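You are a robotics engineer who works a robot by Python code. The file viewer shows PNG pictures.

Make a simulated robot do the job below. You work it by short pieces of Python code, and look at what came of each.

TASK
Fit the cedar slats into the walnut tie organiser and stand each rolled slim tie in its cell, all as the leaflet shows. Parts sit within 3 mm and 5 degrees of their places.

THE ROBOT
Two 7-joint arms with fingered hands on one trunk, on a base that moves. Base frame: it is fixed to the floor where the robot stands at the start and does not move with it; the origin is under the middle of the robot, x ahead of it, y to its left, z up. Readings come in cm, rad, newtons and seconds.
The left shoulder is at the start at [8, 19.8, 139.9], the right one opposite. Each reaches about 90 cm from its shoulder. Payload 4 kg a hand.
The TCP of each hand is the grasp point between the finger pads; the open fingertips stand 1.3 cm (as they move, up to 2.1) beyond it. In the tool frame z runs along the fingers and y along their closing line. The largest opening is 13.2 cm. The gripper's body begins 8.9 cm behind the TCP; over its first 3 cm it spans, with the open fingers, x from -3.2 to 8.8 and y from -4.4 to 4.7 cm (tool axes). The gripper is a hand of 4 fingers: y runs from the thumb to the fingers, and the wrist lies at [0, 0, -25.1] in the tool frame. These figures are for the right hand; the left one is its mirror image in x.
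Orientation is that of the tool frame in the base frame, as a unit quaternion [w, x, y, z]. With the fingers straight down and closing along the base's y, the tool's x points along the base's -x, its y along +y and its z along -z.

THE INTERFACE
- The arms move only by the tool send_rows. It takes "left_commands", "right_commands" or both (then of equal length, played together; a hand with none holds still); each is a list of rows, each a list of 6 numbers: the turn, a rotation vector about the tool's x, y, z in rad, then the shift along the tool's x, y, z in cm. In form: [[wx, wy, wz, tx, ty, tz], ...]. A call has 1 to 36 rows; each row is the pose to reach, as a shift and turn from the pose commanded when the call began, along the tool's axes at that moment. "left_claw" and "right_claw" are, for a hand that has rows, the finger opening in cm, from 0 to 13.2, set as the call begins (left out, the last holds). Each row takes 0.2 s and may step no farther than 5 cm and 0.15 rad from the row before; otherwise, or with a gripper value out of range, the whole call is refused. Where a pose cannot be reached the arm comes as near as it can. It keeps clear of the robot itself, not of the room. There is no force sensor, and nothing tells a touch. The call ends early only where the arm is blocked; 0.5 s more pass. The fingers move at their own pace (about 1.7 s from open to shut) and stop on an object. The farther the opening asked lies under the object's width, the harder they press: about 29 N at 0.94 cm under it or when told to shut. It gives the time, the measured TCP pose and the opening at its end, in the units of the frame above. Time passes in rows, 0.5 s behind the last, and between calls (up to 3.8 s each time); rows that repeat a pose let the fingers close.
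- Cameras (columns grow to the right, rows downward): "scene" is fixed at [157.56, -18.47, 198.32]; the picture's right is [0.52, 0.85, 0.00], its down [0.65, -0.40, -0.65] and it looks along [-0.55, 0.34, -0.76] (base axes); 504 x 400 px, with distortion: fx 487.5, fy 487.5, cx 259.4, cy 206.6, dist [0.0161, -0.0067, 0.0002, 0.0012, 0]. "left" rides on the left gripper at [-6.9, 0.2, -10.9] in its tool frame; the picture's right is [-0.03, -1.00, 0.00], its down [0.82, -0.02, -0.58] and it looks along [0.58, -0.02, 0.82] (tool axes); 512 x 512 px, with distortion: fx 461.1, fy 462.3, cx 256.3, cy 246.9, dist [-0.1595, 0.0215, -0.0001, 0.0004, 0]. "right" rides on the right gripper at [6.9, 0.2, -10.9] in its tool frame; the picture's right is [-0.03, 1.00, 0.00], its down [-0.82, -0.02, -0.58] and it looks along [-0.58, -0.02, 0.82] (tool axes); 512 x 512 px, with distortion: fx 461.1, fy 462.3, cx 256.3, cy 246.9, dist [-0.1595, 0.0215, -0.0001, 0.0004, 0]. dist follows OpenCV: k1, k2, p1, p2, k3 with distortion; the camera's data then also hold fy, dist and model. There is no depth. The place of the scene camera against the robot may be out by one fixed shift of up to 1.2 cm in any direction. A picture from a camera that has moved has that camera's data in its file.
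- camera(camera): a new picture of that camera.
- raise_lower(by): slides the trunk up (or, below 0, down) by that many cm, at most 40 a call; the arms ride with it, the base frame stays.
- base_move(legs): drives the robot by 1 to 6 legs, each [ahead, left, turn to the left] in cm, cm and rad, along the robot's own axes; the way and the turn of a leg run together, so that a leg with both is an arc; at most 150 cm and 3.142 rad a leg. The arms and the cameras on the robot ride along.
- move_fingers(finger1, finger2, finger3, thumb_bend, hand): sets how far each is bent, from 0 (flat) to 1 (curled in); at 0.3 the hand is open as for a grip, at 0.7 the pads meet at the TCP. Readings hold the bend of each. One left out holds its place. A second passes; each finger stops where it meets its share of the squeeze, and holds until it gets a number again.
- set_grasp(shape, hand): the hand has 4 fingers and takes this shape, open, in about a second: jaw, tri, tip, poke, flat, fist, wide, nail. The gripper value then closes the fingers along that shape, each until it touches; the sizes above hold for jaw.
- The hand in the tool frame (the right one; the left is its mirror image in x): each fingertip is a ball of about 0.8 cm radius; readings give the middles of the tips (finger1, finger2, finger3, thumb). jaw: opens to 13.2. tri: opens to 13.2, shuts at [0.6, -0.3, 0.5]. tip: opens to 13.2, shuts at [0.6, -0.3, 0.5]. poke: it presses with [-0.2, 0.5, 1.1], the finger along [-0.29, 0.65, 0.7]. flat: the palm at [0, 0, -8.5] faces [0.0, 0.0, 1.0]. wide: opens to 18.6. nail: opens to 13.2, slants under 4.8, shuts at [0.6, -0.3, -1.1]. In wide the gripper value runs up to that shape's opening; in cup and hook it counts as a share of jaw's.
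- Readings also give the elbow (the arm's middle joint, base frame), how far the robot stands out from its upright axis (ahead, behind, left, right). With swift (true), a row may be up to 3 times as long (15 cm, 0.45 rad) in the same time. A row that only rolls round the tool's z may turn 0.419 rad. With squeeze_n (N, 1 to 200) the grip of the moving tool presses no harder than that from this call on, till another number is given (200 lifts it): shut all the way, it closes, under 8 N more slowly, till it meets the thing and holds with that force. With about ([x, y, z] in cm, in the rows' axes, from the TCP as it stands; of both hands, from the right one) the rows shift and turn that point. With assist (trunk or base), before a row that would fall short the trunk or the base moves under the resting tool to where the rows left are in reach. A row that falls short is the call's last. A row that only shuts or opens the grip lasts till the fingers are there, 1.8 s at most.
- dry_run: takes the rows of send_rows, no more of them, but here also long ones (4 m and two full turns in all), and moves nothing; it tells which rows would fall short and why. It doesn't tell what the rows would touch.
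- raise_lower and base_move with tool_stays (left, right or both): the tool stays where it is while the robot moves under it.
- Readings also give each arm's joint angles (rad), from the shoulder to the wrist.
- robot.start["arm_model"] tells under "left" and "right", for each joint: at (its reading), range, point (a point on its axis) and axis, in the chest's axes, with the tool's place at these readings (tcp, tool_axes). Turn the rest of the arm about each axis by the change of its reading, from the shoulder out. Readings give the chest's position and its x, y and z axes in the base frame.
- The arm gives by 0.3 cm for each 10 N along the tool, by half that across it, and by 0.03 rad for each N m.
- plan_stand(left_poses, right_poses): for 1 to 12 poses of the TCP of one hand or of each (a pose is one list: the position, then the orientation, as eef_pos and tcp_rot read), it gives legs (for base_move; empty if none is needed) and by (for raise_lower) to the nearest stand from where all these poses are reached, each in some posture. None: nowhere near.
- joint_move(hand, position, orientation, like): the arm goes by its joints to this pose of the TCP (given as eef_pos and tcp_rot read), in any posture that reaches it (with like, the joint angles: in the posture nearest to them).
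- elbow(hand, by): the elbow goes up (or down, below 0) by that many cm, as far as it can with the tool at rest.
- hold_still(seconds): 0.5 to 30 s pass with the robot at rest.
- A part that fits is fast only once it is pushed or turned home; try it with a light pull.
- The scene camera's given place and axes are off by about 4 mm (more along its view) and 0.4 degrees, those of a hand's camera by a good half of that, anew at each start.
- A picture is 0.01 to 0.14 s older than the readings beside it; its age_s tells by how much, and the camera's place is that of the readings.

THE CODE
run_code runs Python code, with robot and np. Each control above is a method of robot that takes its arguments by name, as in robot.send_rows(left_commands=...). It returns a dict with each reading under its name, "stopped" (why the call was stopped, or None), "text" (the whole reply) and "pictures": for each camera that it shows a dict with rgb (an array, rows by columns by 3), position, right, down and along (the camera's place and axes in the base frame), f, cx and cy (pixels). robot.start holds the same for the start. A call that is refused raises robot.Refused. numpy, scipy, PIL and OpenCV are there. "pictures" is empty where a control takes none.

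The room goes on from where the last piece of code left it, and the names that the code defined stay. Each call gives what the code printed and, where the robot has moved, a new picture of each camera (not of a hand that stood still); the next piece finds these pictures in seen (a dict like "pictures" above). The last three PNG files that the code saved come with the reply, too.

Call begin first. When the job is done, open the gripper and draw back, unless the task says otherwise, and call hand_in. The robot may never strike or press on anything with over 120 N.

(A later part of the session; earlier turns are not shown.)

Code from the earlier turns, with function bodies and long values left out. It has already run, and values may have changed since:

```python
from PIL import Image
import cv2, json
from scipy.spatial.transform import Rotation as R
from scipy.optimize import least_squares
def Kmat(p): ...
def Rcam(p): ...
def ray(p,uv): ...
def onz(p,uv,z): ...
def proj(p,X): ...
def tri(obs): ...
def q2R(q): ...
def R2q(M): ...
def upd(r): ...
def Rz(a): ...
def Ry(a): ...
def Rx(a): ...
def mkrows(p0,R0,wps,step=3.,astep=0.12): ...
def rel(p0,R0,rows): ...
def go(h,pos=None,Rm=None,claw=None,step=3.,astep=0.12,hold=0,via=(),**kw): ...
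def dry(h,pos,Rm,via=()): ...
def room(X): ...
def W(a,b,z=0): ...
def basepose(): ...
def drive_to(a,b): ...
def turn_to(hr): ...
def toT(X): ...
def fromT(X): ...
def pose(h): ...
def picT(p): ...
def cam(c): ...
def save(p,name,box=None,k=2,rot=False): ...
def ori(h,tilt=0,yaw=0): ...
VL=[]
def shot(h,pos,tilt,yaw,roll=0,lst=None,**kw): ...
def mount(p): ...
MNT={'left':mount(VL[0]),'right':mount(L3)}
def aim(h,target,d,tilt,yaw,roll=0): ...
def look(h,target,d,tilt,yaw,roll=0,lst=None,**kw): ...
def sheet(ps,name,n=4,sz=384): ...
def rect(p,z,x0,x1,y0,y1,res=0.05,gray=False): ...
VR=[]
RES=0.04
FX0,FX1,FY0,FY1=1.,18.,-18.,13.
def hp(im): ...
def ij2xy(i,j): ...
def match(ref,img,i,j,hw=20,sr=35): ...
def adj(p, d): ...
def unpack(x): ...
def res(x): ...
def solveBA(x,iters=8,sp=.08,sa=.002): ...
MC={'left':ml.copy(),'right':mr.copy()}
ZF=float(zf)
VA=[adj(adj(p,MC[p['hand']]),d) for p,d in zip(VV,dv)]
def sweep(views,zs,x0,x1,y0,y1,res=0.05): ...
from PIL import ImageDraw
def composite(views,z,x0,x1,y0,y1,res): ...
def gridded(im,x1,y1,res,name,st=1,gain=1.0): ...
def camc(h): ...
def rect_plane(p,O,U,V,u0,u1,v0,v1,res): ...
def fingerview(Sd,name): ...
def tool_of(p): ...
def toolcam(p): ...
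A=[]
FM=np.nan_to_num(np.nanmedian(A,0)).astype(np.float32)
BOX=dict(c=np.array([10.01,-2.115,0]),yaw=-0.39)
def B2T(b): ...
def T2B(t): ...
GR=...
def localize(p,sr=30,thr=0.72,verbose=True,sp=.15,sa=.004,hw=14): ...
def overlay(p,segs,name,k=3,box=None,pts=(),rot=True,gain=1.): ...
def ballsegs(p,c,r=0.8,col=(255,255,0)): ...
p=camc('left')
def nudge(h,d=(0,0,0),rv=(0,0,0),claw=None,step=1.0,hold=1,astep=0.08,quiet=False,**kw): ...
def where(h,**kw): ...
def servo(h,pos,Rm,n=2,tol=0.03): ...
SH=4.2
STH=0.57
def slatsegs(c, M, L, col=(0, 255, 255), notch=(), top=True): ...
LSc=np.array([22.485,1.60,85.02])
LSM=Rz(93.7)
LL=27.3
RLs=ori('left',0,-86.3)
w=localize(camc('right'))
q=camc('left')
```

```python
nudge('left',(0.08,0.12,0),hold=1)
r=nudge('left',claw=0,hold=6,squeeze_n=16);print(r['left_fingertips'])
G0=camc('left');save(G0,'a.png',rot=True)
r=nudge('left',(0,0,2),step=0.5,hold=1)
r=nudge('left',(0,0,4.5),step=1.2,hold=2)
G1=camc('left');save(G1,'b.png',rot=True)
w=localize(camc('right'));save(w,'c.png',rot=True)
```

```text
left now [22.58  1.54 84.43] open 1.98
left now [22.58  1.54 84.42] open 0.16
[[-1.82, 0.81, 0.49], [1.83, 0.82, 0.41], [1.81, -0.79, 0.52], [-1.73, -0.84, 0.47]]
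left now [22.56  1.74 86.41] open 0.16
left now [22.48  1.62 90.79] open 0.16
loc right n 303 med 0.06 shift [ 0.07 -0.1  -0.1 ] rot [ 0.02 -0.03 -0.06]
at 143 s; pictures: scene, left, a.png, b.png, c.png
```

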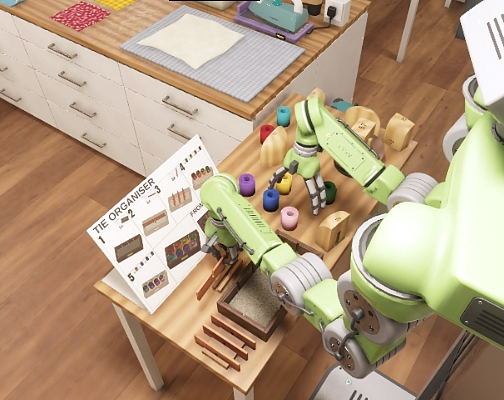

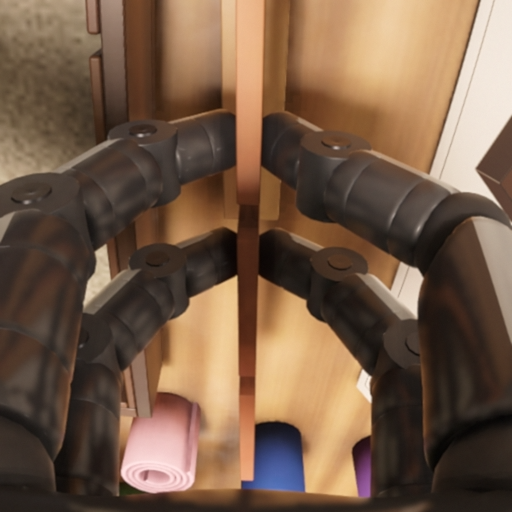

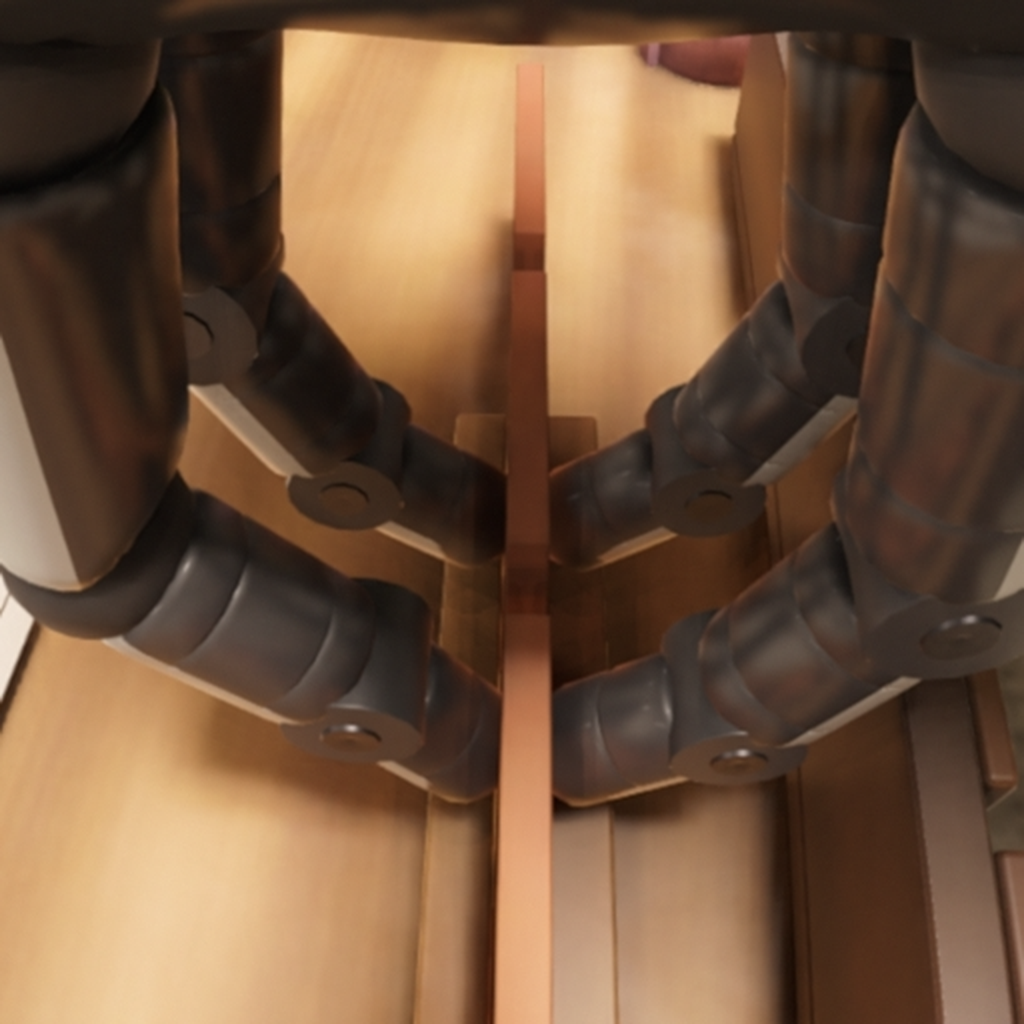

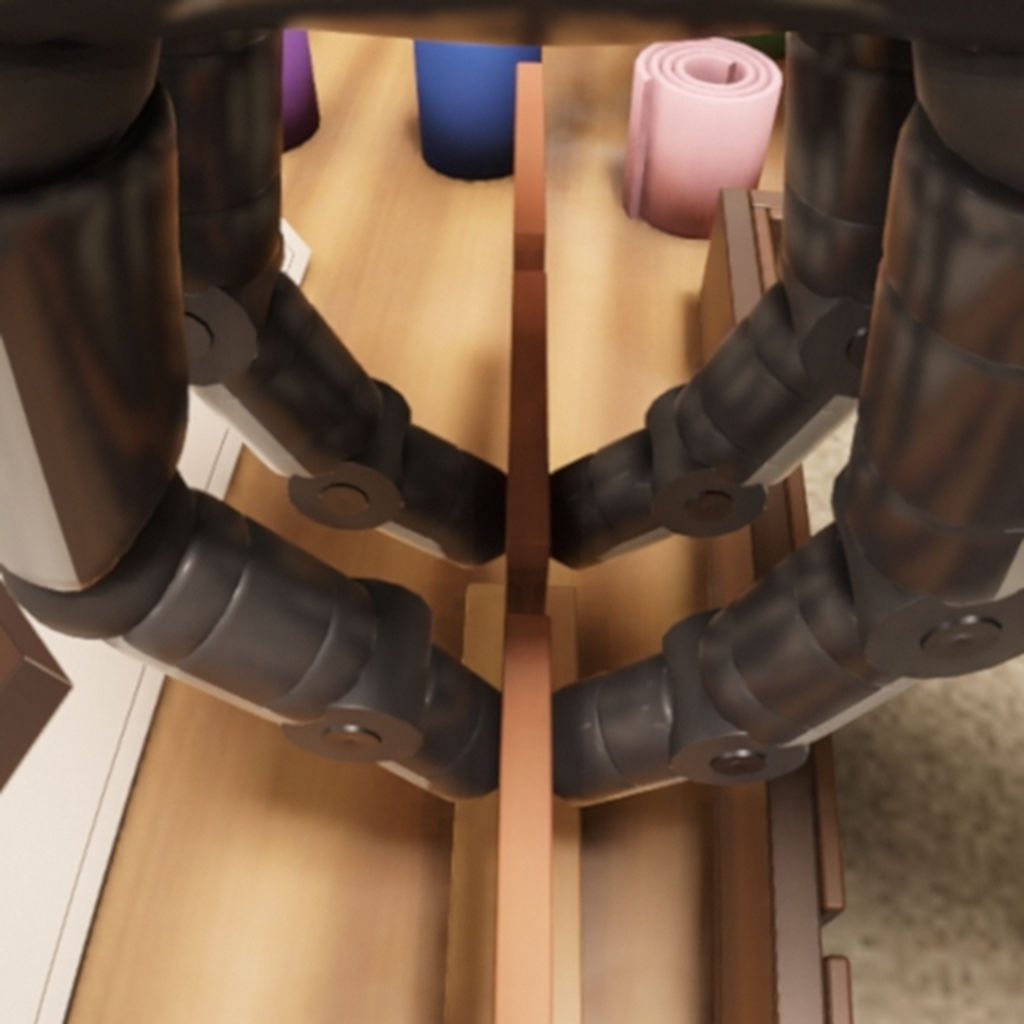

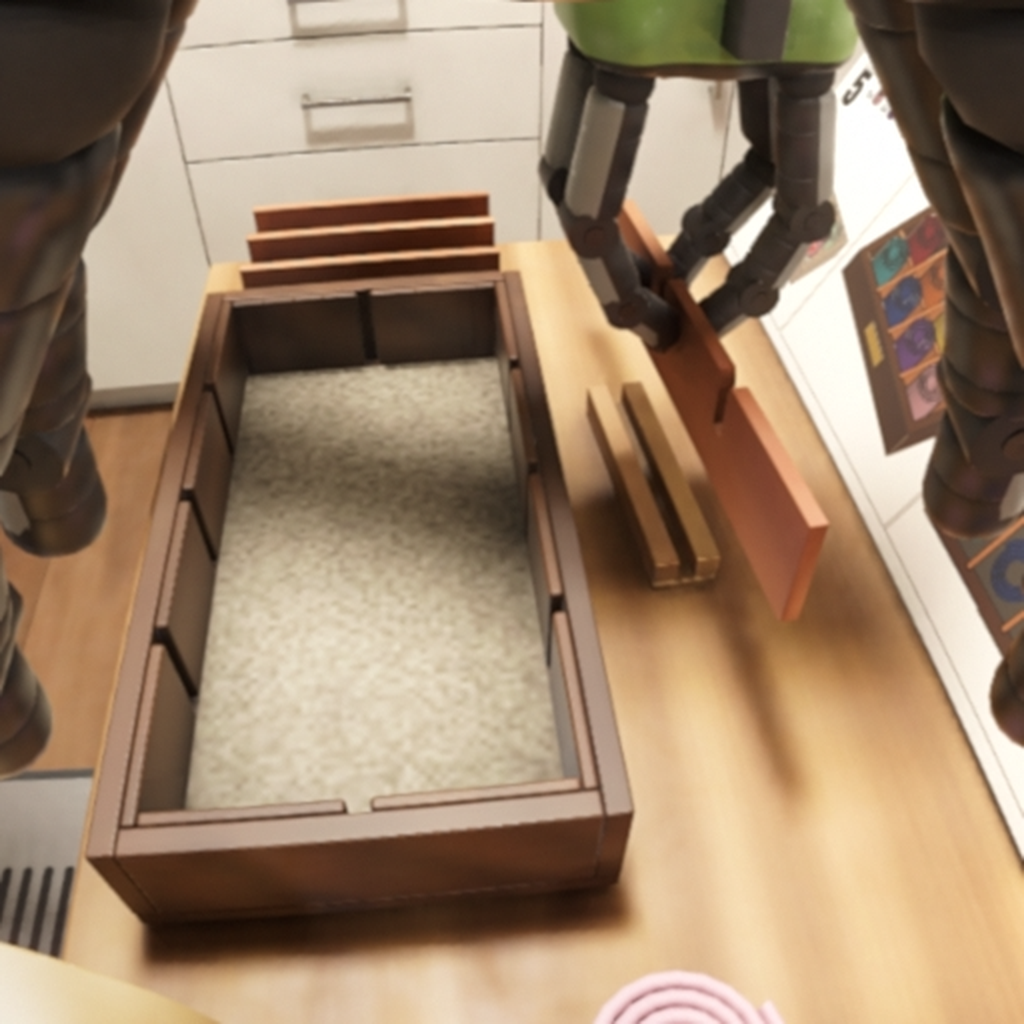

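```python
from scipy.ndimage import map_coordinates
def slat_edges(L,notch=(),low_notch=False):
    h=STH/2;E=[]
    def add(a,b,n1,n2,N):
        for t in np.linspace(0,1,N):
            P=np.array(a,float)+(np.array(b,float)-np.array(a,float))*t
            d=np.array(b,float)-np.array(a,float);d/=np.linalg.norm(d)
            if abs(d[0])>.9 and any(abs(P[0]-n_)<0.75 for n_ in notch) and ((P[2]>-1)!=low_notch): continue
            E.append((P,d,np.array(n1,float),np.array(n2,float)))
    for sb in(-1,1):
        add((-L/2+.3,sb*h,0),(L/2-.3,sb*h,0),(0,0,1),(0,sb,0),int(L*2))
        add((-L/2+.8,sb*h,-SH),(L/2-.8,sb*h,-SH),(0,0,-1),(0,sb,0),int(L*2))
        for sa in(-1,1): add((sa*L/2,sb*h,-.3),(sa*L/2,sb*h,-SH+.7),(sa,0,0),(0,sb,0),12)
    for sa in(-1,1): add((sa*L/2,-h*.5,0),(sa*L/2,h*.5,0),(sa,0,0),(0,0,1),6)
    return E
def fit_slat(views,c,M,L,notch=(),low_notch=False,sr=(6,4,2.5,2),prior=(.3,.3,.3,.05,.02,.02),verbose=True):
    E=slat_edges(L,notch,low_notch);P=np.array([e[0] for e in E]);D=np.array([e[1] for e in E]);N1=np.array([e[2] for e in E]);N2=np.array([e[3] for e in E])
    x=np.zeros(6);mk=lambda x:(c+M@x[:3],M@R.from_rotvec(x[3:]).as_matrix())
    ims=[cv2.GaussianBlur(np.log(p['rgb'].astype(np.float32)+10),(0,0),0.7) for p in views]
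    for s_ in sr:
        cc,MM=mk(x);data=[]
        for p,im in zip(views,ims):
            X=cc+P@MM.T;v=p['position']-X;v/=np.linalg.norm(v,axis=1)[:,None]
            f1=(v*(N1@MM.T)).sum(1);f2=(v*(N2@MM.T)).sum(1)
            cz=(X-p['position'])@Rcam(p).T
            vis=((f1>0)|(f2>0))&(cz[:,2]>2)&(np.hypot(cz[:,0],cz[:,1])<.9*cz[:,2])
            vis&=~((f1>0)&(f2>0)&(np.minimum(f1,f2)<0.12))
            u=proj(p,X);tn=proj(p,X+0.05*D@MM.T)-u;tn/=np.linalg.norm(tn,axis=1)[:,None]+1e-9;nn=np.c_[-tn[:,1],tn[:,0]]
            vis&=(u.min(1)>8)&(u.max(1)<503)
            inw=np.where((f1>f2)[:,None],-N2,-N1);ui=proj(p,X+0.15*inw@MM.T)
            ts=np.arange(-s_,s_+.01,.25)
            for k in np.where(vis)[0]:
                col=p['rgb'][int(round(np.clip(ui[k,1],0,511))),int(round(np.clip(ui[k,0],0,511)))].astype(float)
                if s_<5 and not(col[0]>1.25*col[1] and col[0]>45): continue
                Q=u[k]+ts[:,None]*nn[k];g=0
                for ch in range(3):
                    g=g+(map_coordinates(im[:,:,ch],(Q+.5*nn[k])[:,::-1].T,order=1)-map_coordinates(im[:,:,ch],(Q-.5*nn[k])[:,::-1].T,order=1))**2
                g=np.sqrt(g);j=np.argmax(g*np.exp(-(ts/s_)**2*.5))
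                if 0<j<len(ts)-1 and g[j]>0.05:
                    w=np.clip(g-0.6*g[j],0,None)*(abs(ts-ts[j])<1.6);data.append((p,k,nn[k],u[k]+nn[k]*(w*ts).sum()/w.sum()))
        grp=[(p,[d for d in data if d[0] is p]) for p in views];grp=[(p,np.array([d[1] for d in g]),np.array([d[2] for d in g]),np.array([d[3] for d in g])) for p,g in grp if g]
        def f(x):
            cc,MM=mk(x);return np.concatenate([((proj(p,cc+P[k]@MM.T)-uu)*nn).sum(1)/.5 for p,k,nn,uu in grp]+[x/np.array(prior)])
        so=least_squares(f,x,loss='cauchy',f_scale=1.5,x_scale=prior);x=so.x
    if verbose: print('fit n',[len(g[1]) for g in grp],'med',np.round(np.median(abs(so.fun[:-6]))*.5,2),'d',x[:3],np.degrees(x[3:]))
    return mk(x)
def slat_report(c,M,L):
    for sa in(-1,1): print('  end',sa,'top',T2B(c+M@[sa*L/2,0,0]),'bottom',T2B(c+M@[sa*L/2,0,-SH]))
Rin=ori('left',0,-90.39)
r=go('left',B2T([0,0,90.6]),Rin,step=2,hold=2,via=[(np.array([20,0.8,91.5]),RLs)])
q,t,M=servo('left',B2T([0,0,90.3]),Rin,n=1)
w=localize(camc('right'))
c0=t+[0,0,0.6];M0=Rz(89.61)
cs,Ms=fit_slat([q,w],c0,M0,LL,notch=(-6.79,0,6.79));slat_report(cs,Ms,LL)
overlay(q,slatsegs(cs,Ms,LL,notch=(-6.79,0,6.79)),'a.png',k=2.5);overlay(w,slatsegs(cs,Ms,LL,notch=(-6.79,0,6.79)),'b.png',k=2.5);
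```

```text
left at [10.09 -2.09 90.62] err [0.08 0.03 0.02] ang 0.45 open 0.16
loc left n 45 med 0.15 shift [-0.14  0.08 -0.05] rot [ 0.07  0.06 -0.05]
 servo err [-0.01  0.01 -0.5 ] [-0.07 -0.15 -0.47]
loc left n 50 med 0.17 shift [-0.06  0.19  0.02] rot [ 0.    0.09 -0.04]
 servo err [-0.01 -0.03  0.02] [-0.05 -0.3   0.01]
loc right n 184 med 0.08 shift [ 0.07 -0.1  -0.12] rot [ 0.05 -0.03 -0.06]
fit n [88, 126] med 0.24 d [-0.    0.02  0.26] [-0.98 -0.64  0.23]
  end -1 top [  0.05 -13.62  90.99] bottom [  0.12 -13.57  86.79]
  end 1 top [-0.06 13.68 91.29] bottom [ 0.01 13.73 87.09]
at 146 s; pictures: scene, left, a.png, b.png
```

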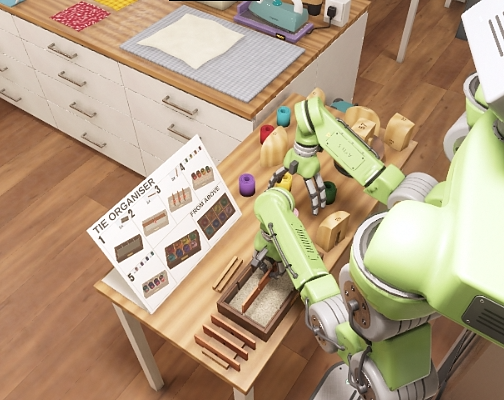

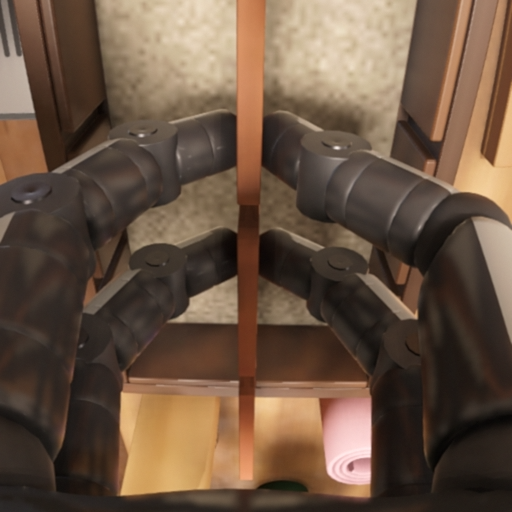

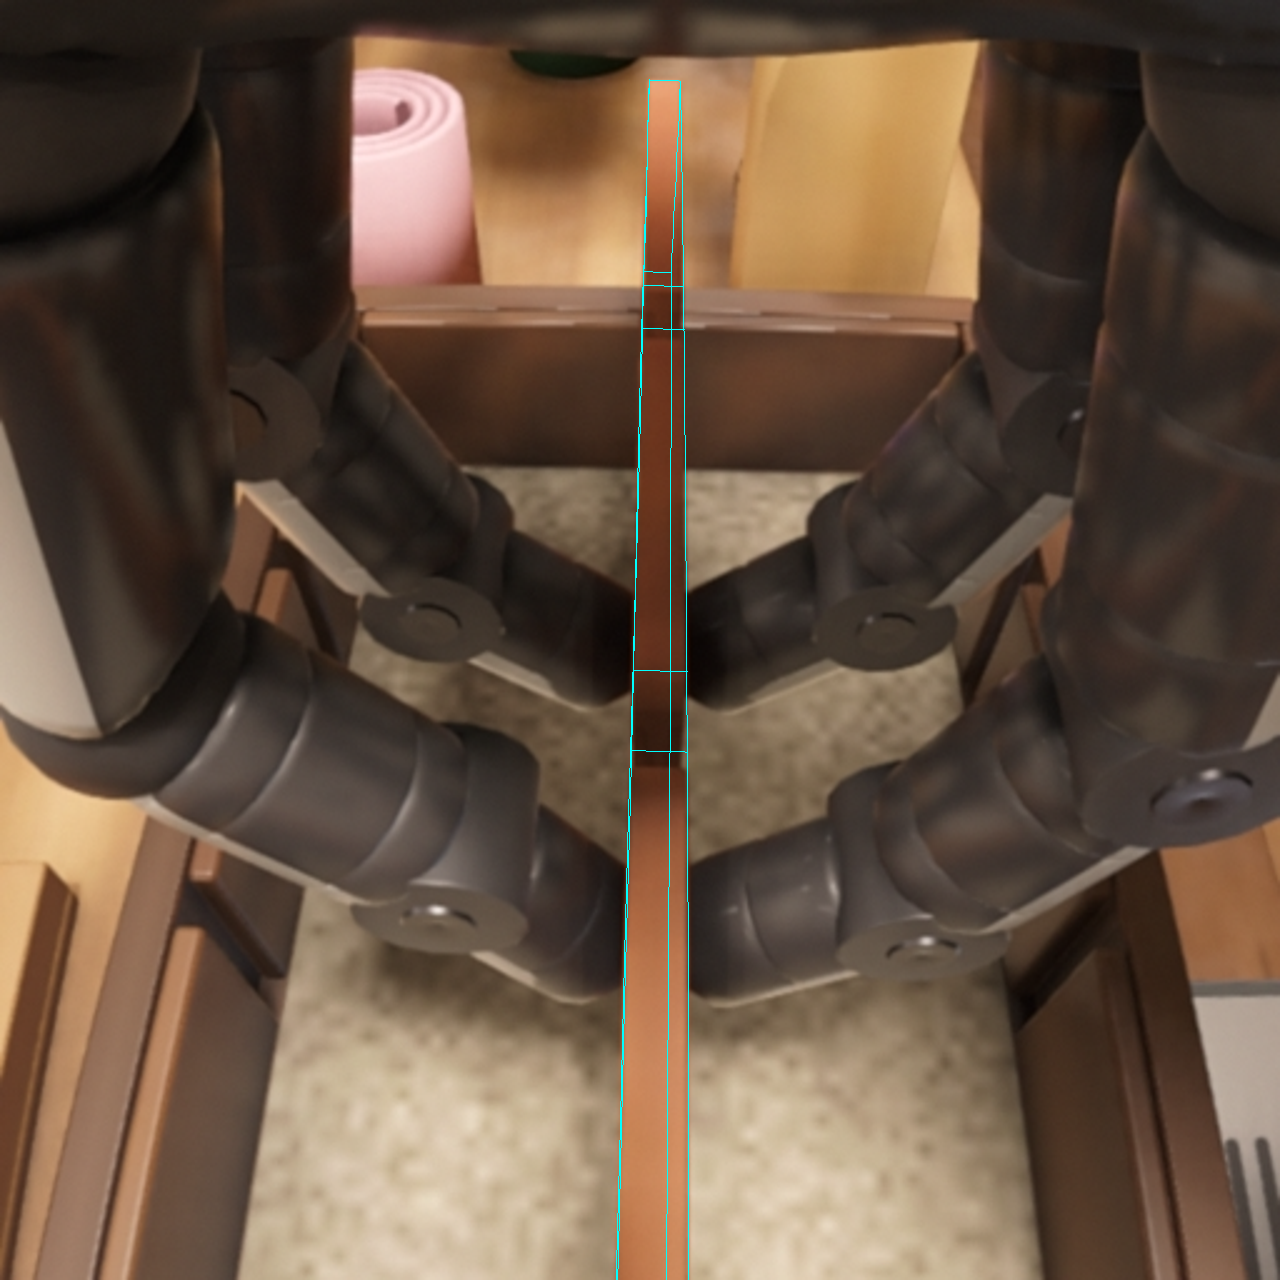

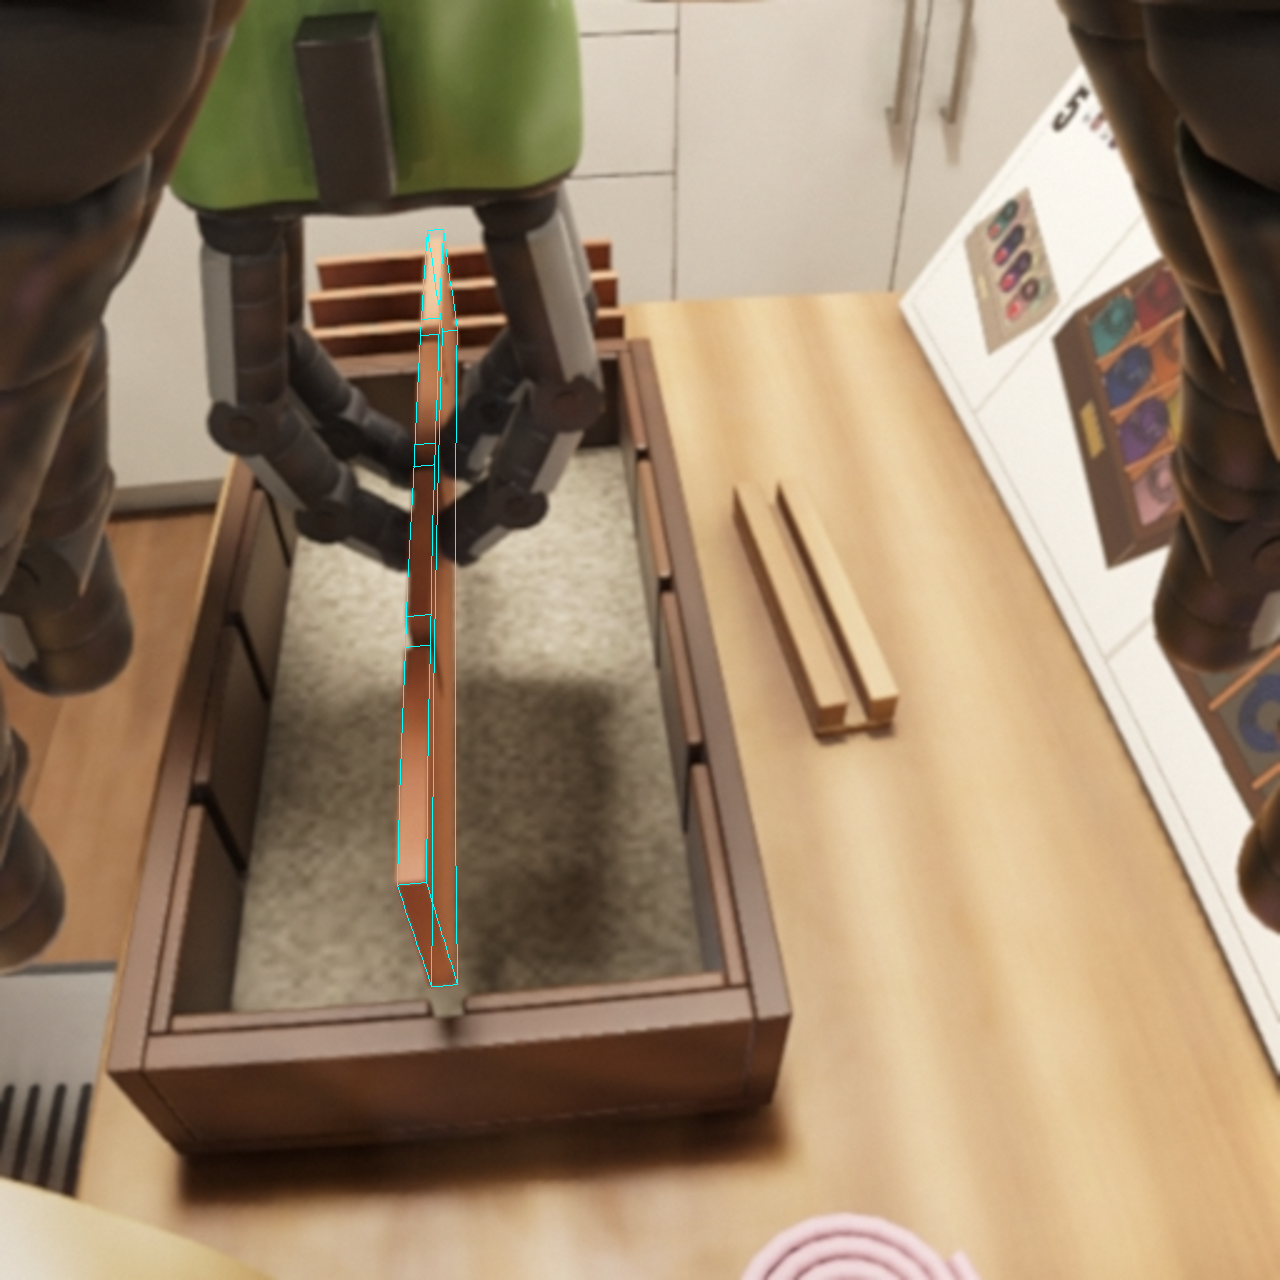

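```python
_se=slat_edges
def slat_edges(L,notch=(),low_notch=False):
    E=_se(L,notch,low_notch)
    if not low_notch:
        for n_ in notch:
            for sa in(-1,1):
                for b in np.linspace(-.14,.14,5): E.append((np.array([n_+sa*0.5,b,0.]),np.array([0,1.,0]),np.array([0,0,1.]),np.array([-sa*1.,0,0])))
    return E
def move_part(h,c,M,ct,Mt,t,**kw):
    dR=Mt@M.T;tn=ct+dR@(t-c)
    nudge(h,tn-t,R.from_matrix(dR).as_rotvec(),**kw)
def measure(cguess,Mguess,L,notch,low=False,sr=(6,4,2.5,2)):
    q,t,M=where('left');w=localize(camc('right'))
    cs,Ms=fit_slat([q,w],cguess,Mguess,L,notch=notch,low_notch=low,sr=sr);slat_report(cs,Ms,L)
    return q,w,t,cs,Ms
def show(q,w,cs,Ms,L,notch=(),k=2.5):
    overlay(q,slatsegs(cs,Ms,L,notch=notch),'a.png',k=k);overlay(w,slatsegs(cs,Ms,L,notch=notch),'b.png',k=k)
NL=(-6.79,0,6.79)
cs,Ms=fit_slat([q,w],c0,M0,LL,notch=NL);slat_report(cs,Ms,LL)
ct=B2T([0,0,90.1]);move_part('left',cs,Ms,ct,M0,t,hold=2)
q,w,t,cs,Ms=measure(ct,M0,LL,NL);show(q,w,cs,Ms,LL,NL)
```

```text
fit n [104, 155] med 0.33 d [0.03 0.03 0.05] [-1.08  0.25  0.28]
  end -1 top [  0.05 -13.59  90.99] bottom [  0.12 -13.61  86.79]
  end 1 top [-0.09 13.71 90.87] bottom [-0.01 13.69 86.67]
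left now [10.04 -2.21 89.31] open 0.16
loc left n 51 med 0.18 shift [-0.01  0.05  0.12] rot [-0.02 -0.05  0.06]
loc right n 168 med 0.07 shift [ 0.07 -0.1  -0.1 ] rot [ 0.03 -0.03 -0.06]
fit n [101, 152] med 0.3 d [ 0.01  0.   -0.05] [-0.24 -0.03 -0.23]
  end -1 top [ -0.06 -13.64  90.05] bottom [ -0.04 -13.64  85.85]
  end 1 top [ 0.05 13.66 90.06] bottom [ 0.07 13.66 85.86]
at 147 s; pictures: scene, left, a.png, b.png
```

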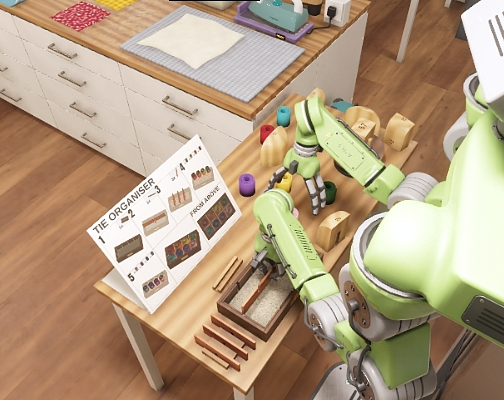

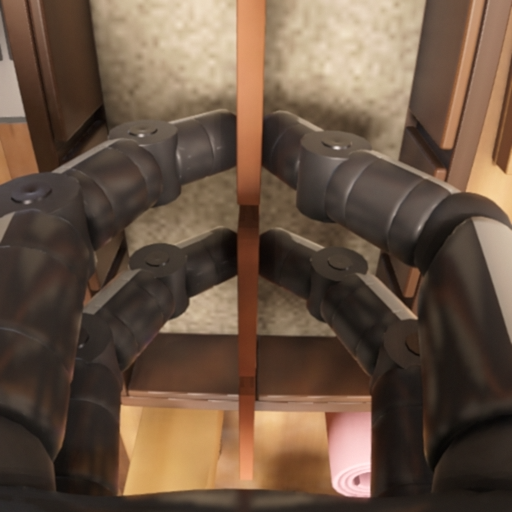

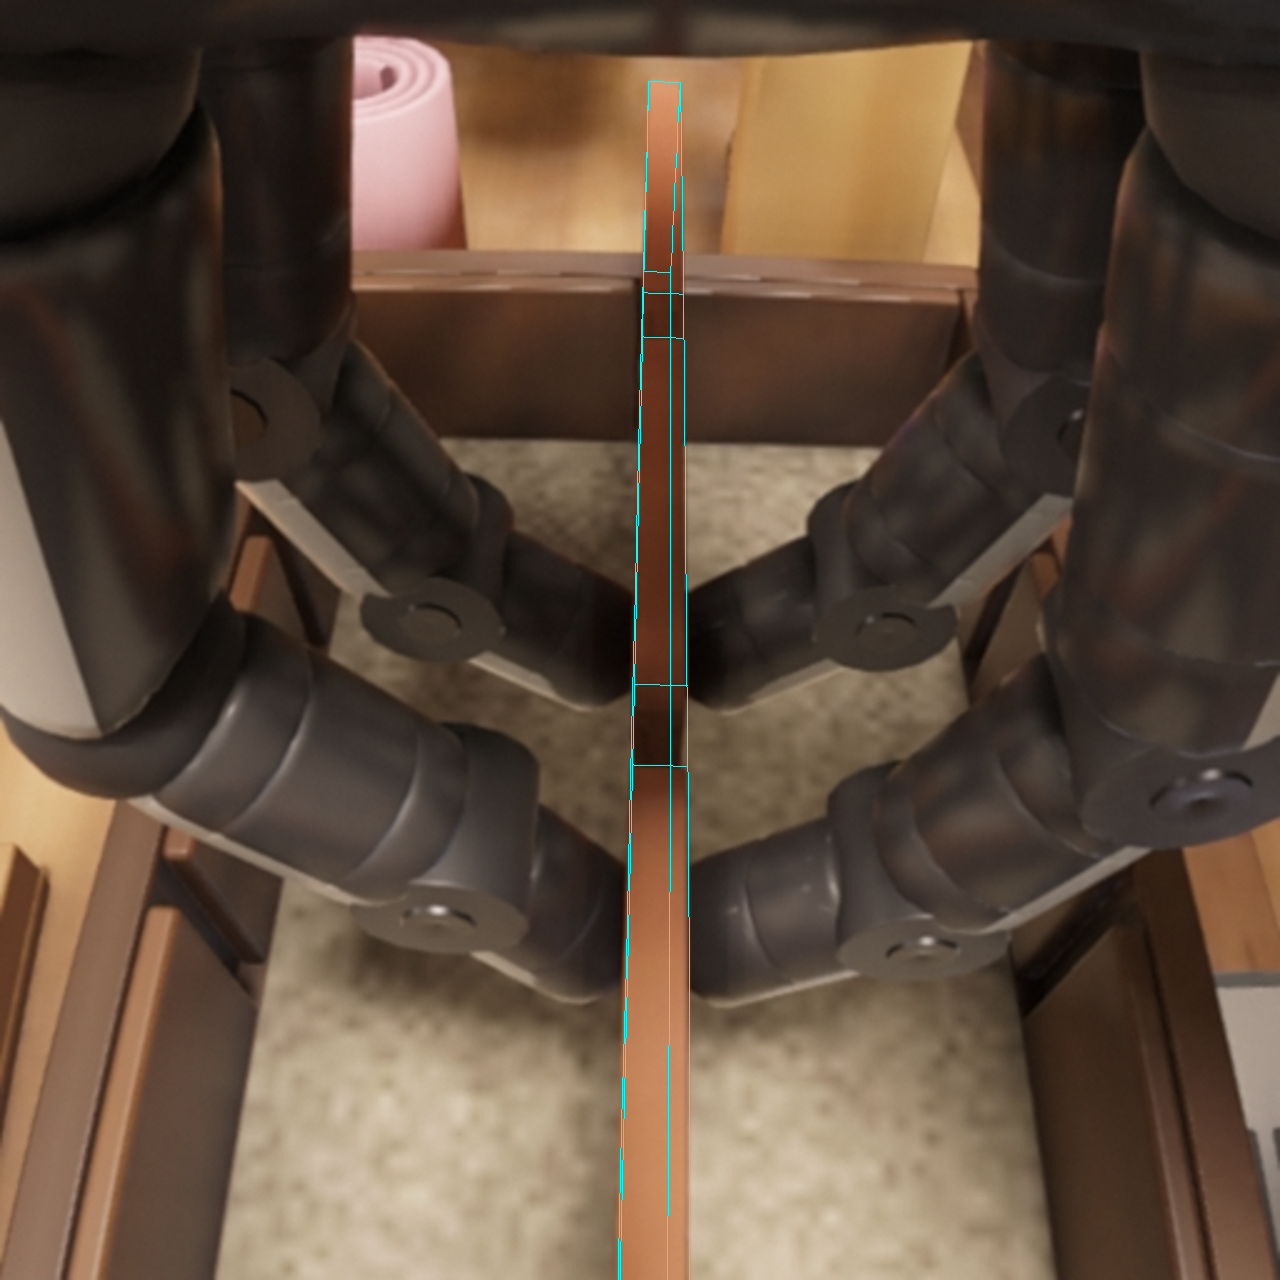

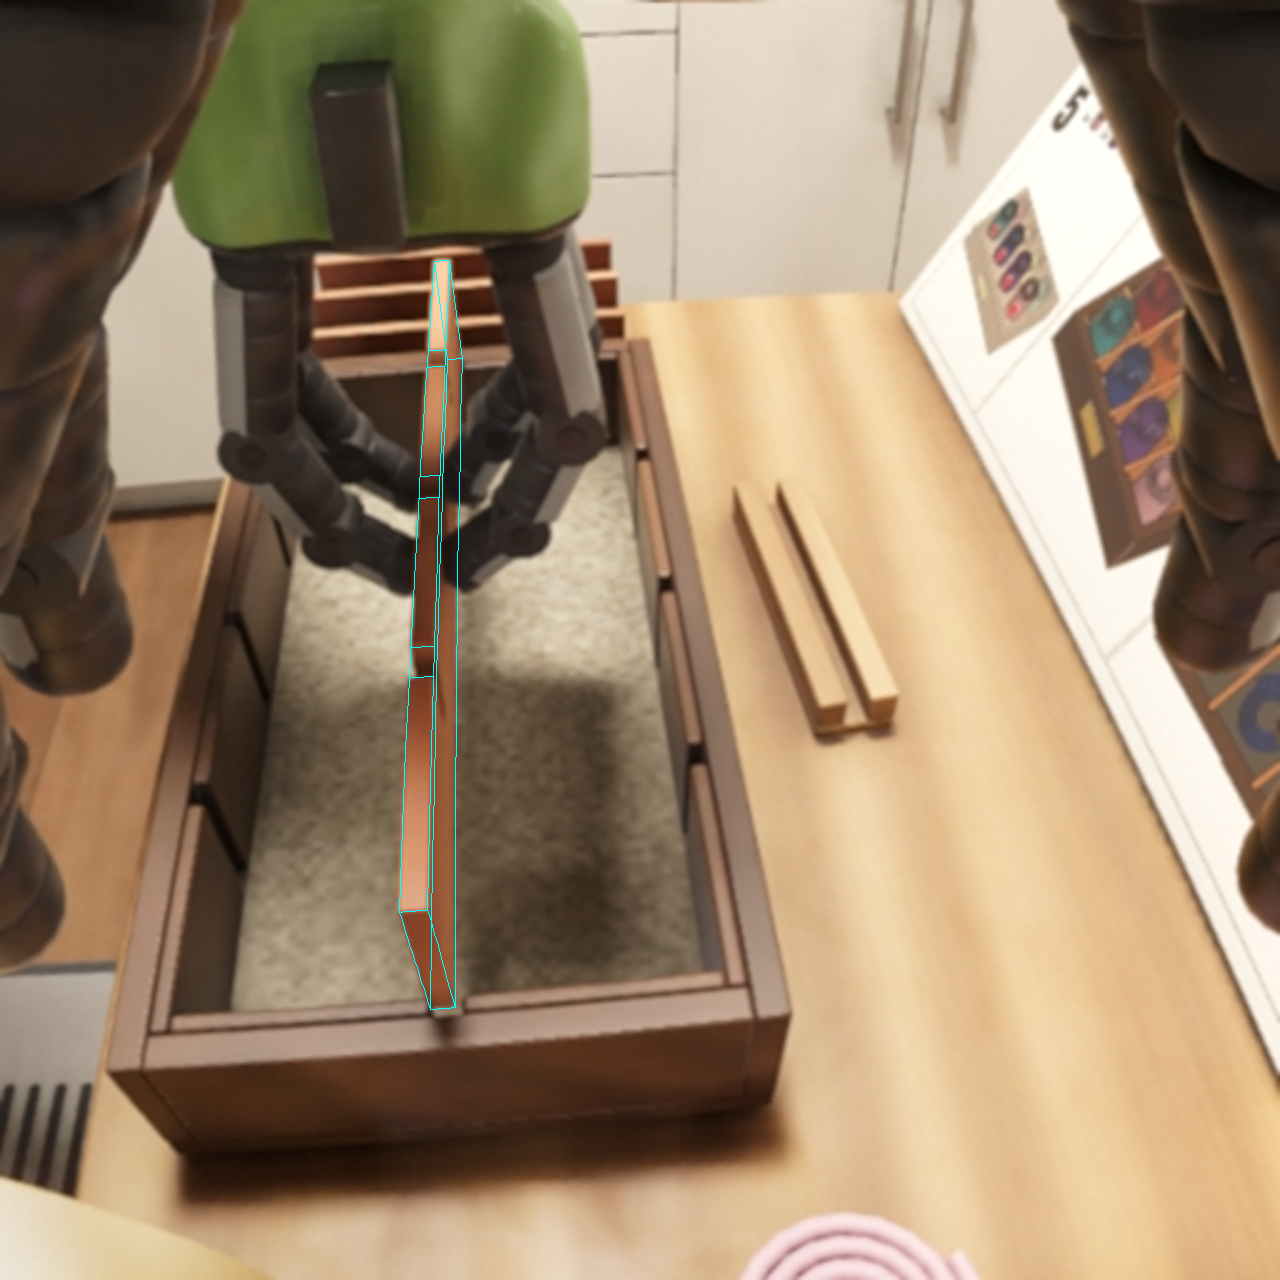

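```python
ct=B2T([0,0,89.9]);move_part('left',cs,Ms,ct,M0,t,hold=2)
q,w,t,cs,Ms=measure(ct,M0,LL,NL)
nudge('left',(0,0,-0.9),step=0.2,hold=2)
q,w,t,cs,Ms=measure(cs+[0,0,-0.9],Ms,LL,NL);show(q,w,cs,Ms,LL,NL,k=2)
```

```text
left now [10.09 -2.37 89.27] open 0.16
loc left n 45 med 0.19 shift [-0.03  0.06  0.08] rot [-0.02  0.04  0.07]
loc right n 162 med 0.08 shift [ 0.08 -0.1  -0.11] rot [ 0.03 -0.02 -0.05]
fit n [105, 136] med 0.31 d [-0.07 -0.06  0.03] [-0.29  0.01  0.31]
  end -1 top [  0.13 -13.72  89.93] bottom [  0.15 -13.73  85.73]
  end 1 top [-0.02 13.58 89.92] bottom [ 0.   13.57 85.72]
left now [10.13 -2.17 88.42] open 0.16
loc left n 47 med 0.21 shift [-0.1   0.06 -0.04] rot [-0.05 -0.01 -0.08]
loc right n 151 med 0.08 shift [ 0.08 -0.   -0.04] rot [-0.04  0.05 -0.15]
fit n [100, 141] med 0.31 d [0.14 0.   0.11] [-0.05  3.37 -0.2 ]
  end -1 top [  0.08 -13.56  89.94] bottom [  0.1  -13.8   85.75]
  end 1 top [ 0.03 13.7  88.33] bottom [ 0.06 13.45 84.14]
at 149 s; pictures: scene, left, a.png, b.png
```

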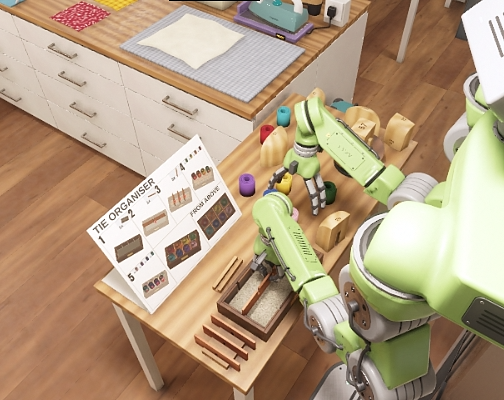

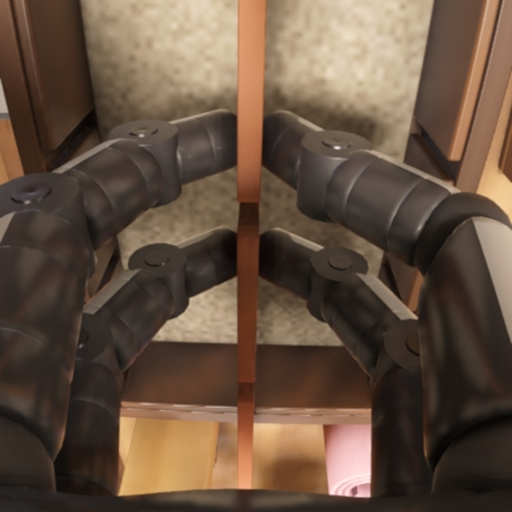

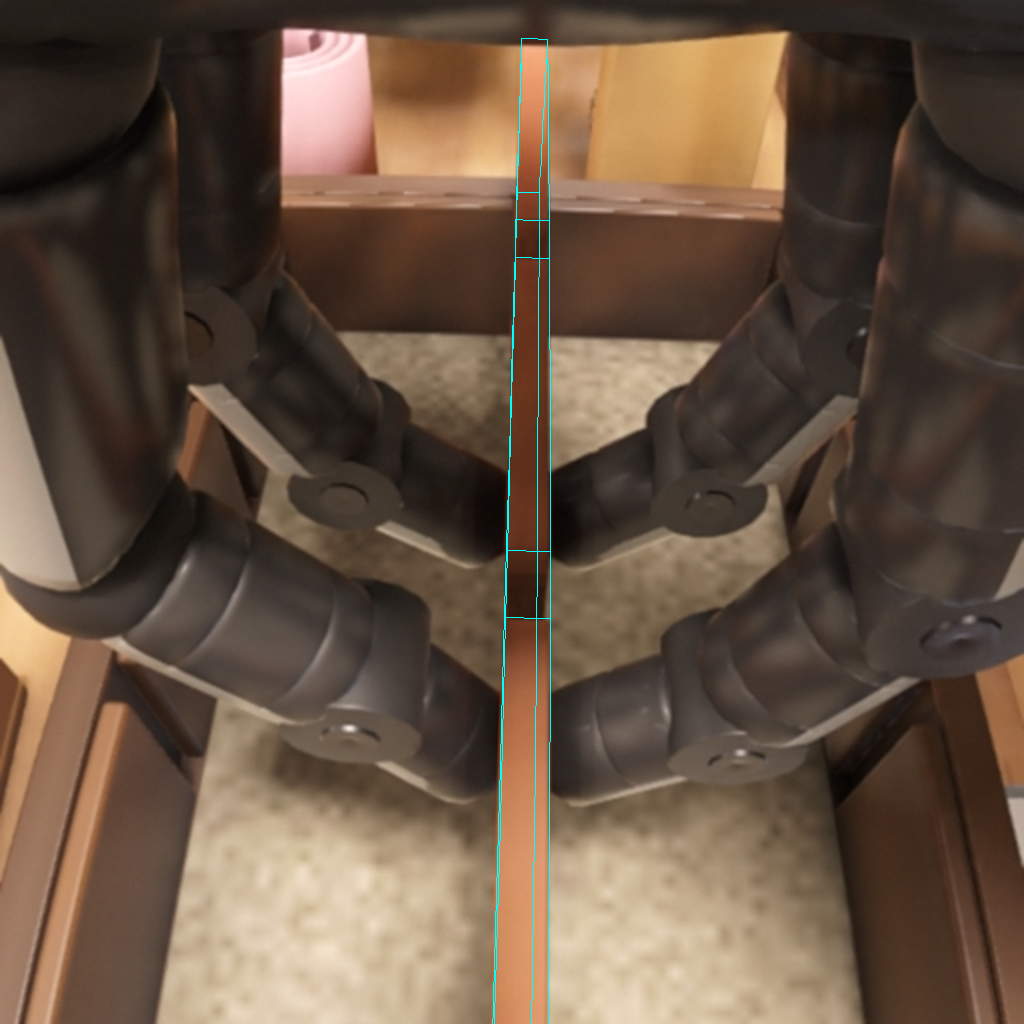

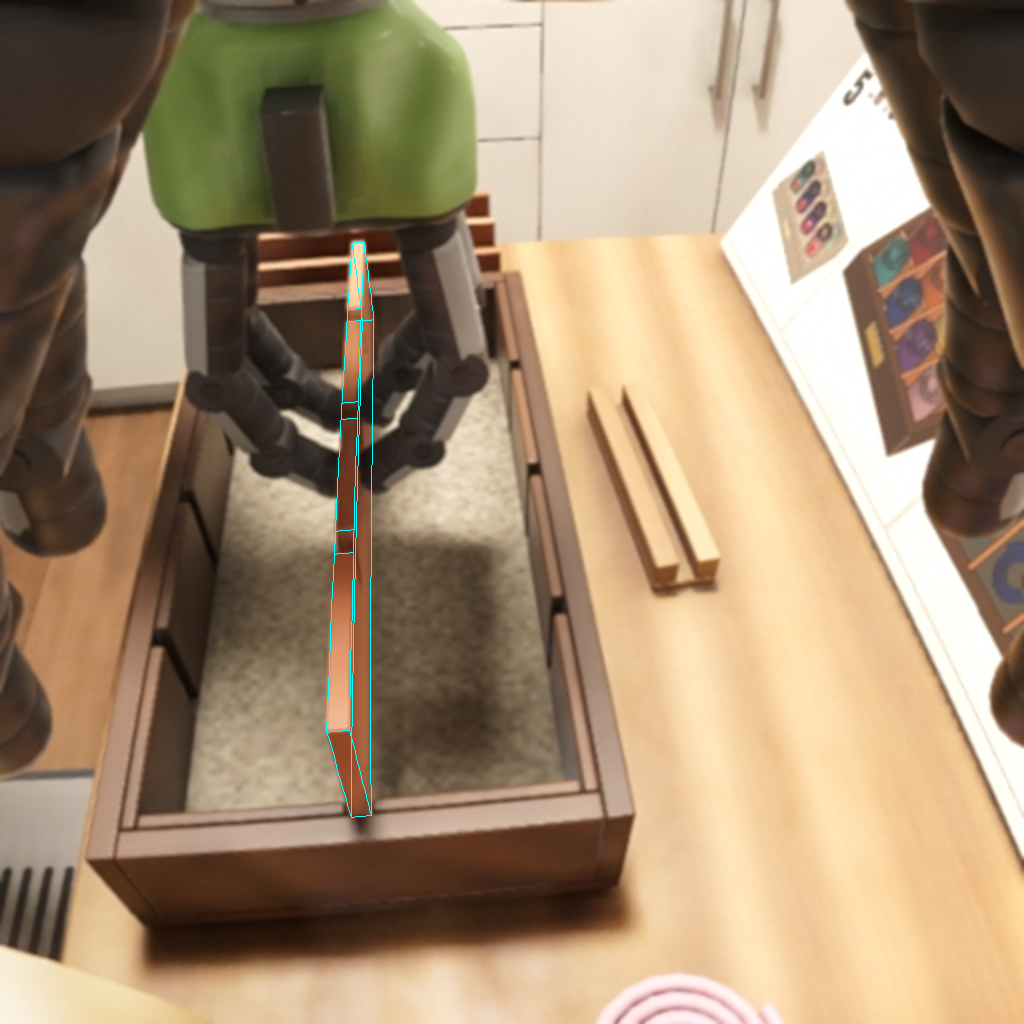

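```python
def groove_segs(col=(255,255,0),gw=0.36):
    S=[]
    for sy in(-1,1):
        for x in(-gw,gw): S.append((B2T([x,sy*13.32,85.55]),B2T([x,sy*13.82,85.55]),col))
        S.append((B2T([-2,sy*13.82,85.55]),B2T([2,sy*13.82,85.55]),col))
    for y in(-6.79,0,6.79):
        for sx in(-1,1):
            for dy in(-gw,gw): S.append((B2T([sx*6.5,y+dy,85.55]),B2T([sx*7,y+dy,85.55]),col))
    return S
u=proj(w,B2T([0,-13.7,86]))[0].astype(int);bx=(u[0]-35,u[1]-25,u[0]+35,u[1]+55)
I1=overlay(w,[],None,k=10,box=bx,gain=1.3);I2=overlay(w,groove_segs()+slatsegs(cs,Ms,LL),None,k=10,box=bx,gain=1.3)
Image.fromarray(np.hstack([np.array(I1),np.array(I2)])).save('a.png')
Is=[]
for i in (1,6,15,5):
    p=VA[i];u=proj(p,B2T([0,13.6 if i in(1,6,5) else -13.6,85.5]))[0].astype(int);bx=(u[0]-25,u[1]-25,u[0]+25,u[1]+25)
    Is.append(np.array(overlay(p,groove_segs(),None,k=8,box=bx,gain=1.3)))
Image.fromarray(np.hstack(Is)).save('b.png')
```

```text
at 149 s; pictures: a.png, b.png
```

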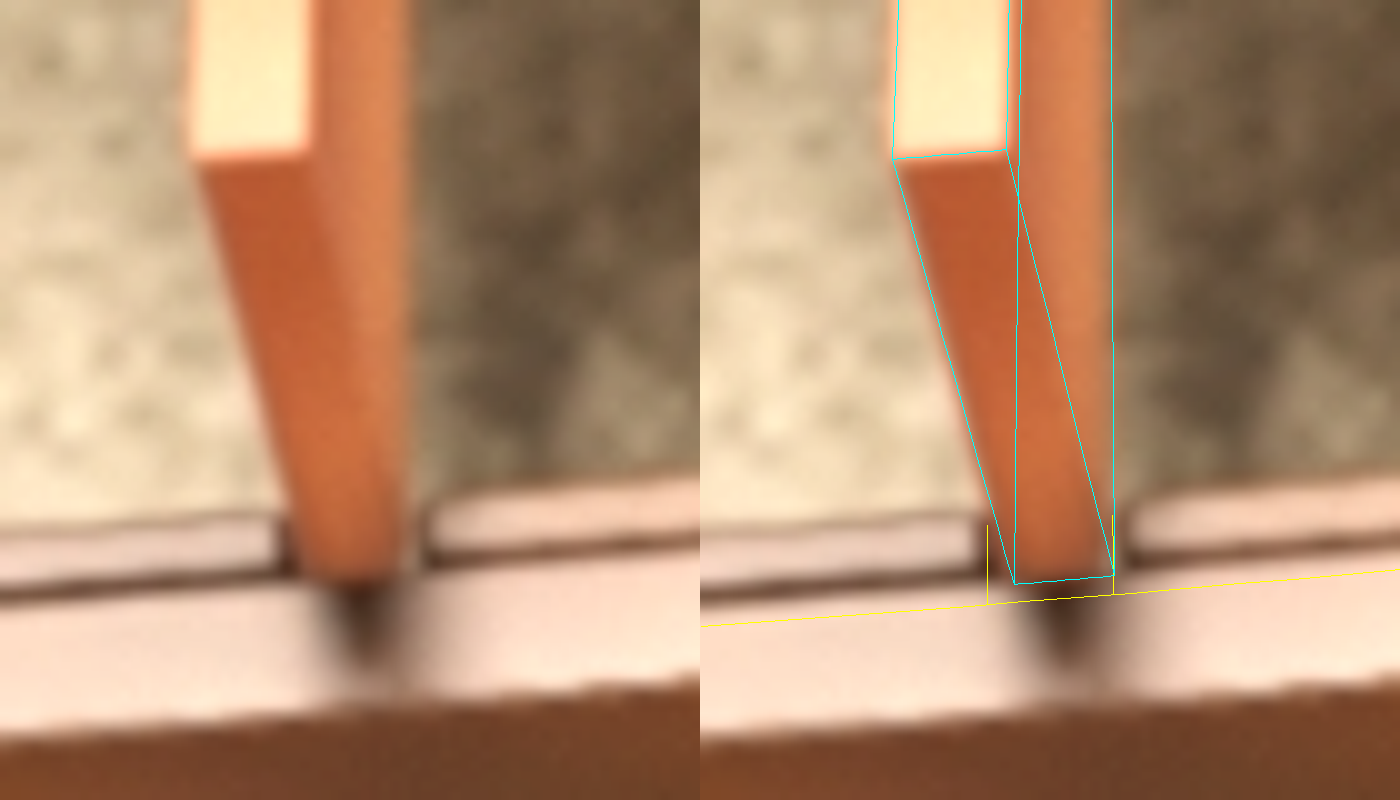

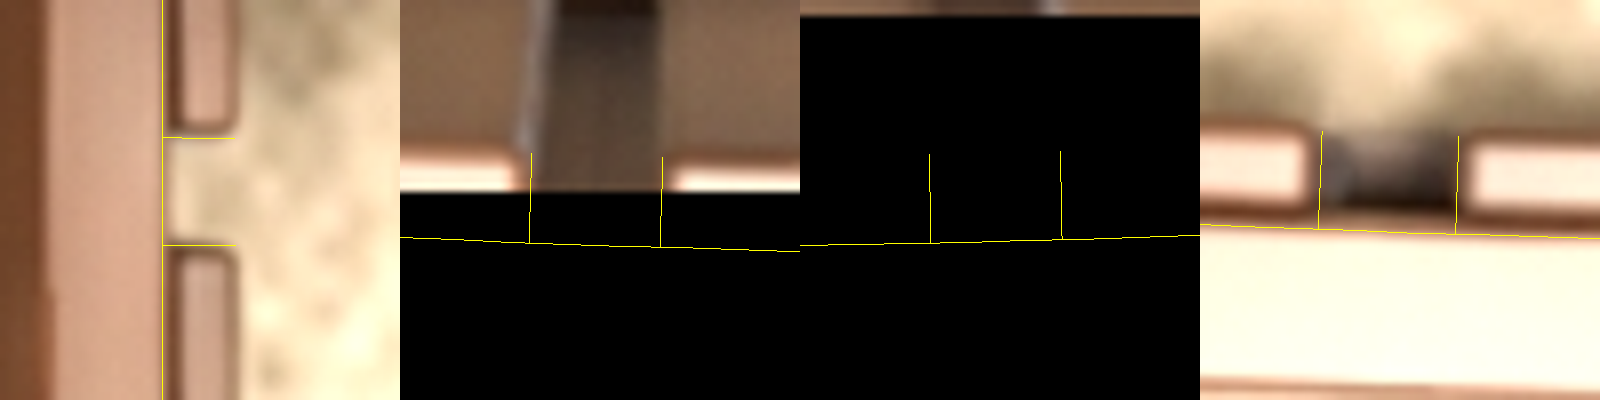

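```python
import matplotlib;matplotlib.use('Agg');import matplotlib.pyplot as plt
def profile(p,fn,ts):
    X=np.array([[fn(t,s_) for s_ in np.linspace(0,1,12)] for t in ts]);uv=proj(p,X.reshape(-1,3))
    if uv.min()<1 or uv.max()>510: return None
    g=map_coordinates(p['rgb'].astype(np.float32).mean(2),uv[:,::-1].T,order=1).reshape(len(ts),-1);return g.mean(1)
fig,ax=plt.subplots(2,2,figsize=(16,11))
for a_,(nm,fn,ts) in zip(ax.ravel(),[('-Y',lambda t,s_:B2T([1+2*s_,-t,85.55]),np.arange(12.9,15.1,.02)),('+Y',lambda t,s_:B2T([1+2*s_,t,85.55]),np.arange(12.9,15.1,.02)),('+X',lambda t,s_:B2T([t,1+3*s_,85.55]),np.arange(6.1,8.3,.02)),('-X',lambda t,s_:B2T([-t,1+3*s_,85.55]),np.arange(6.1,8.3,.02))]):
    n=0
    for i,p in enumerate(VA+[w]):
        g=profile(p,fn,ts)
        if g is None: continue
        b=T2B(p['position']);ang=np.degrees(np.arctan2((b[1]+14 if nm=='-Y' else 14-b[1] if nm=='+Y' else 7-b[0] if nm=='+X' else b[0]+7),b[2]-85.55))
        a_.plot(ts,np.log(g)+ang*0.06);a_.text(ts[-1],np.log(g[-1])+ang*0.06,'%d %.0f'%(i,ang))
    a_.set_title(nm);a_.grid();a_.set_xticks(np.arange(ts[0]+.1,ts[-1],.2))
plt.tight_layout();plt.savefig('a.png',dpi=90)
```

```text
Traceback (most recent call last):
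  File "code44", line 2, in <module>
    import matplotlib;matplotlib.use('Agg');import matplotlib.pyplot as plt
    ^^^^^^^^^^^^^^^^^
ModuleNotFoundError: No module named 'matplotlib'
at 149 s; pictures: none, as the robot has not moved
```

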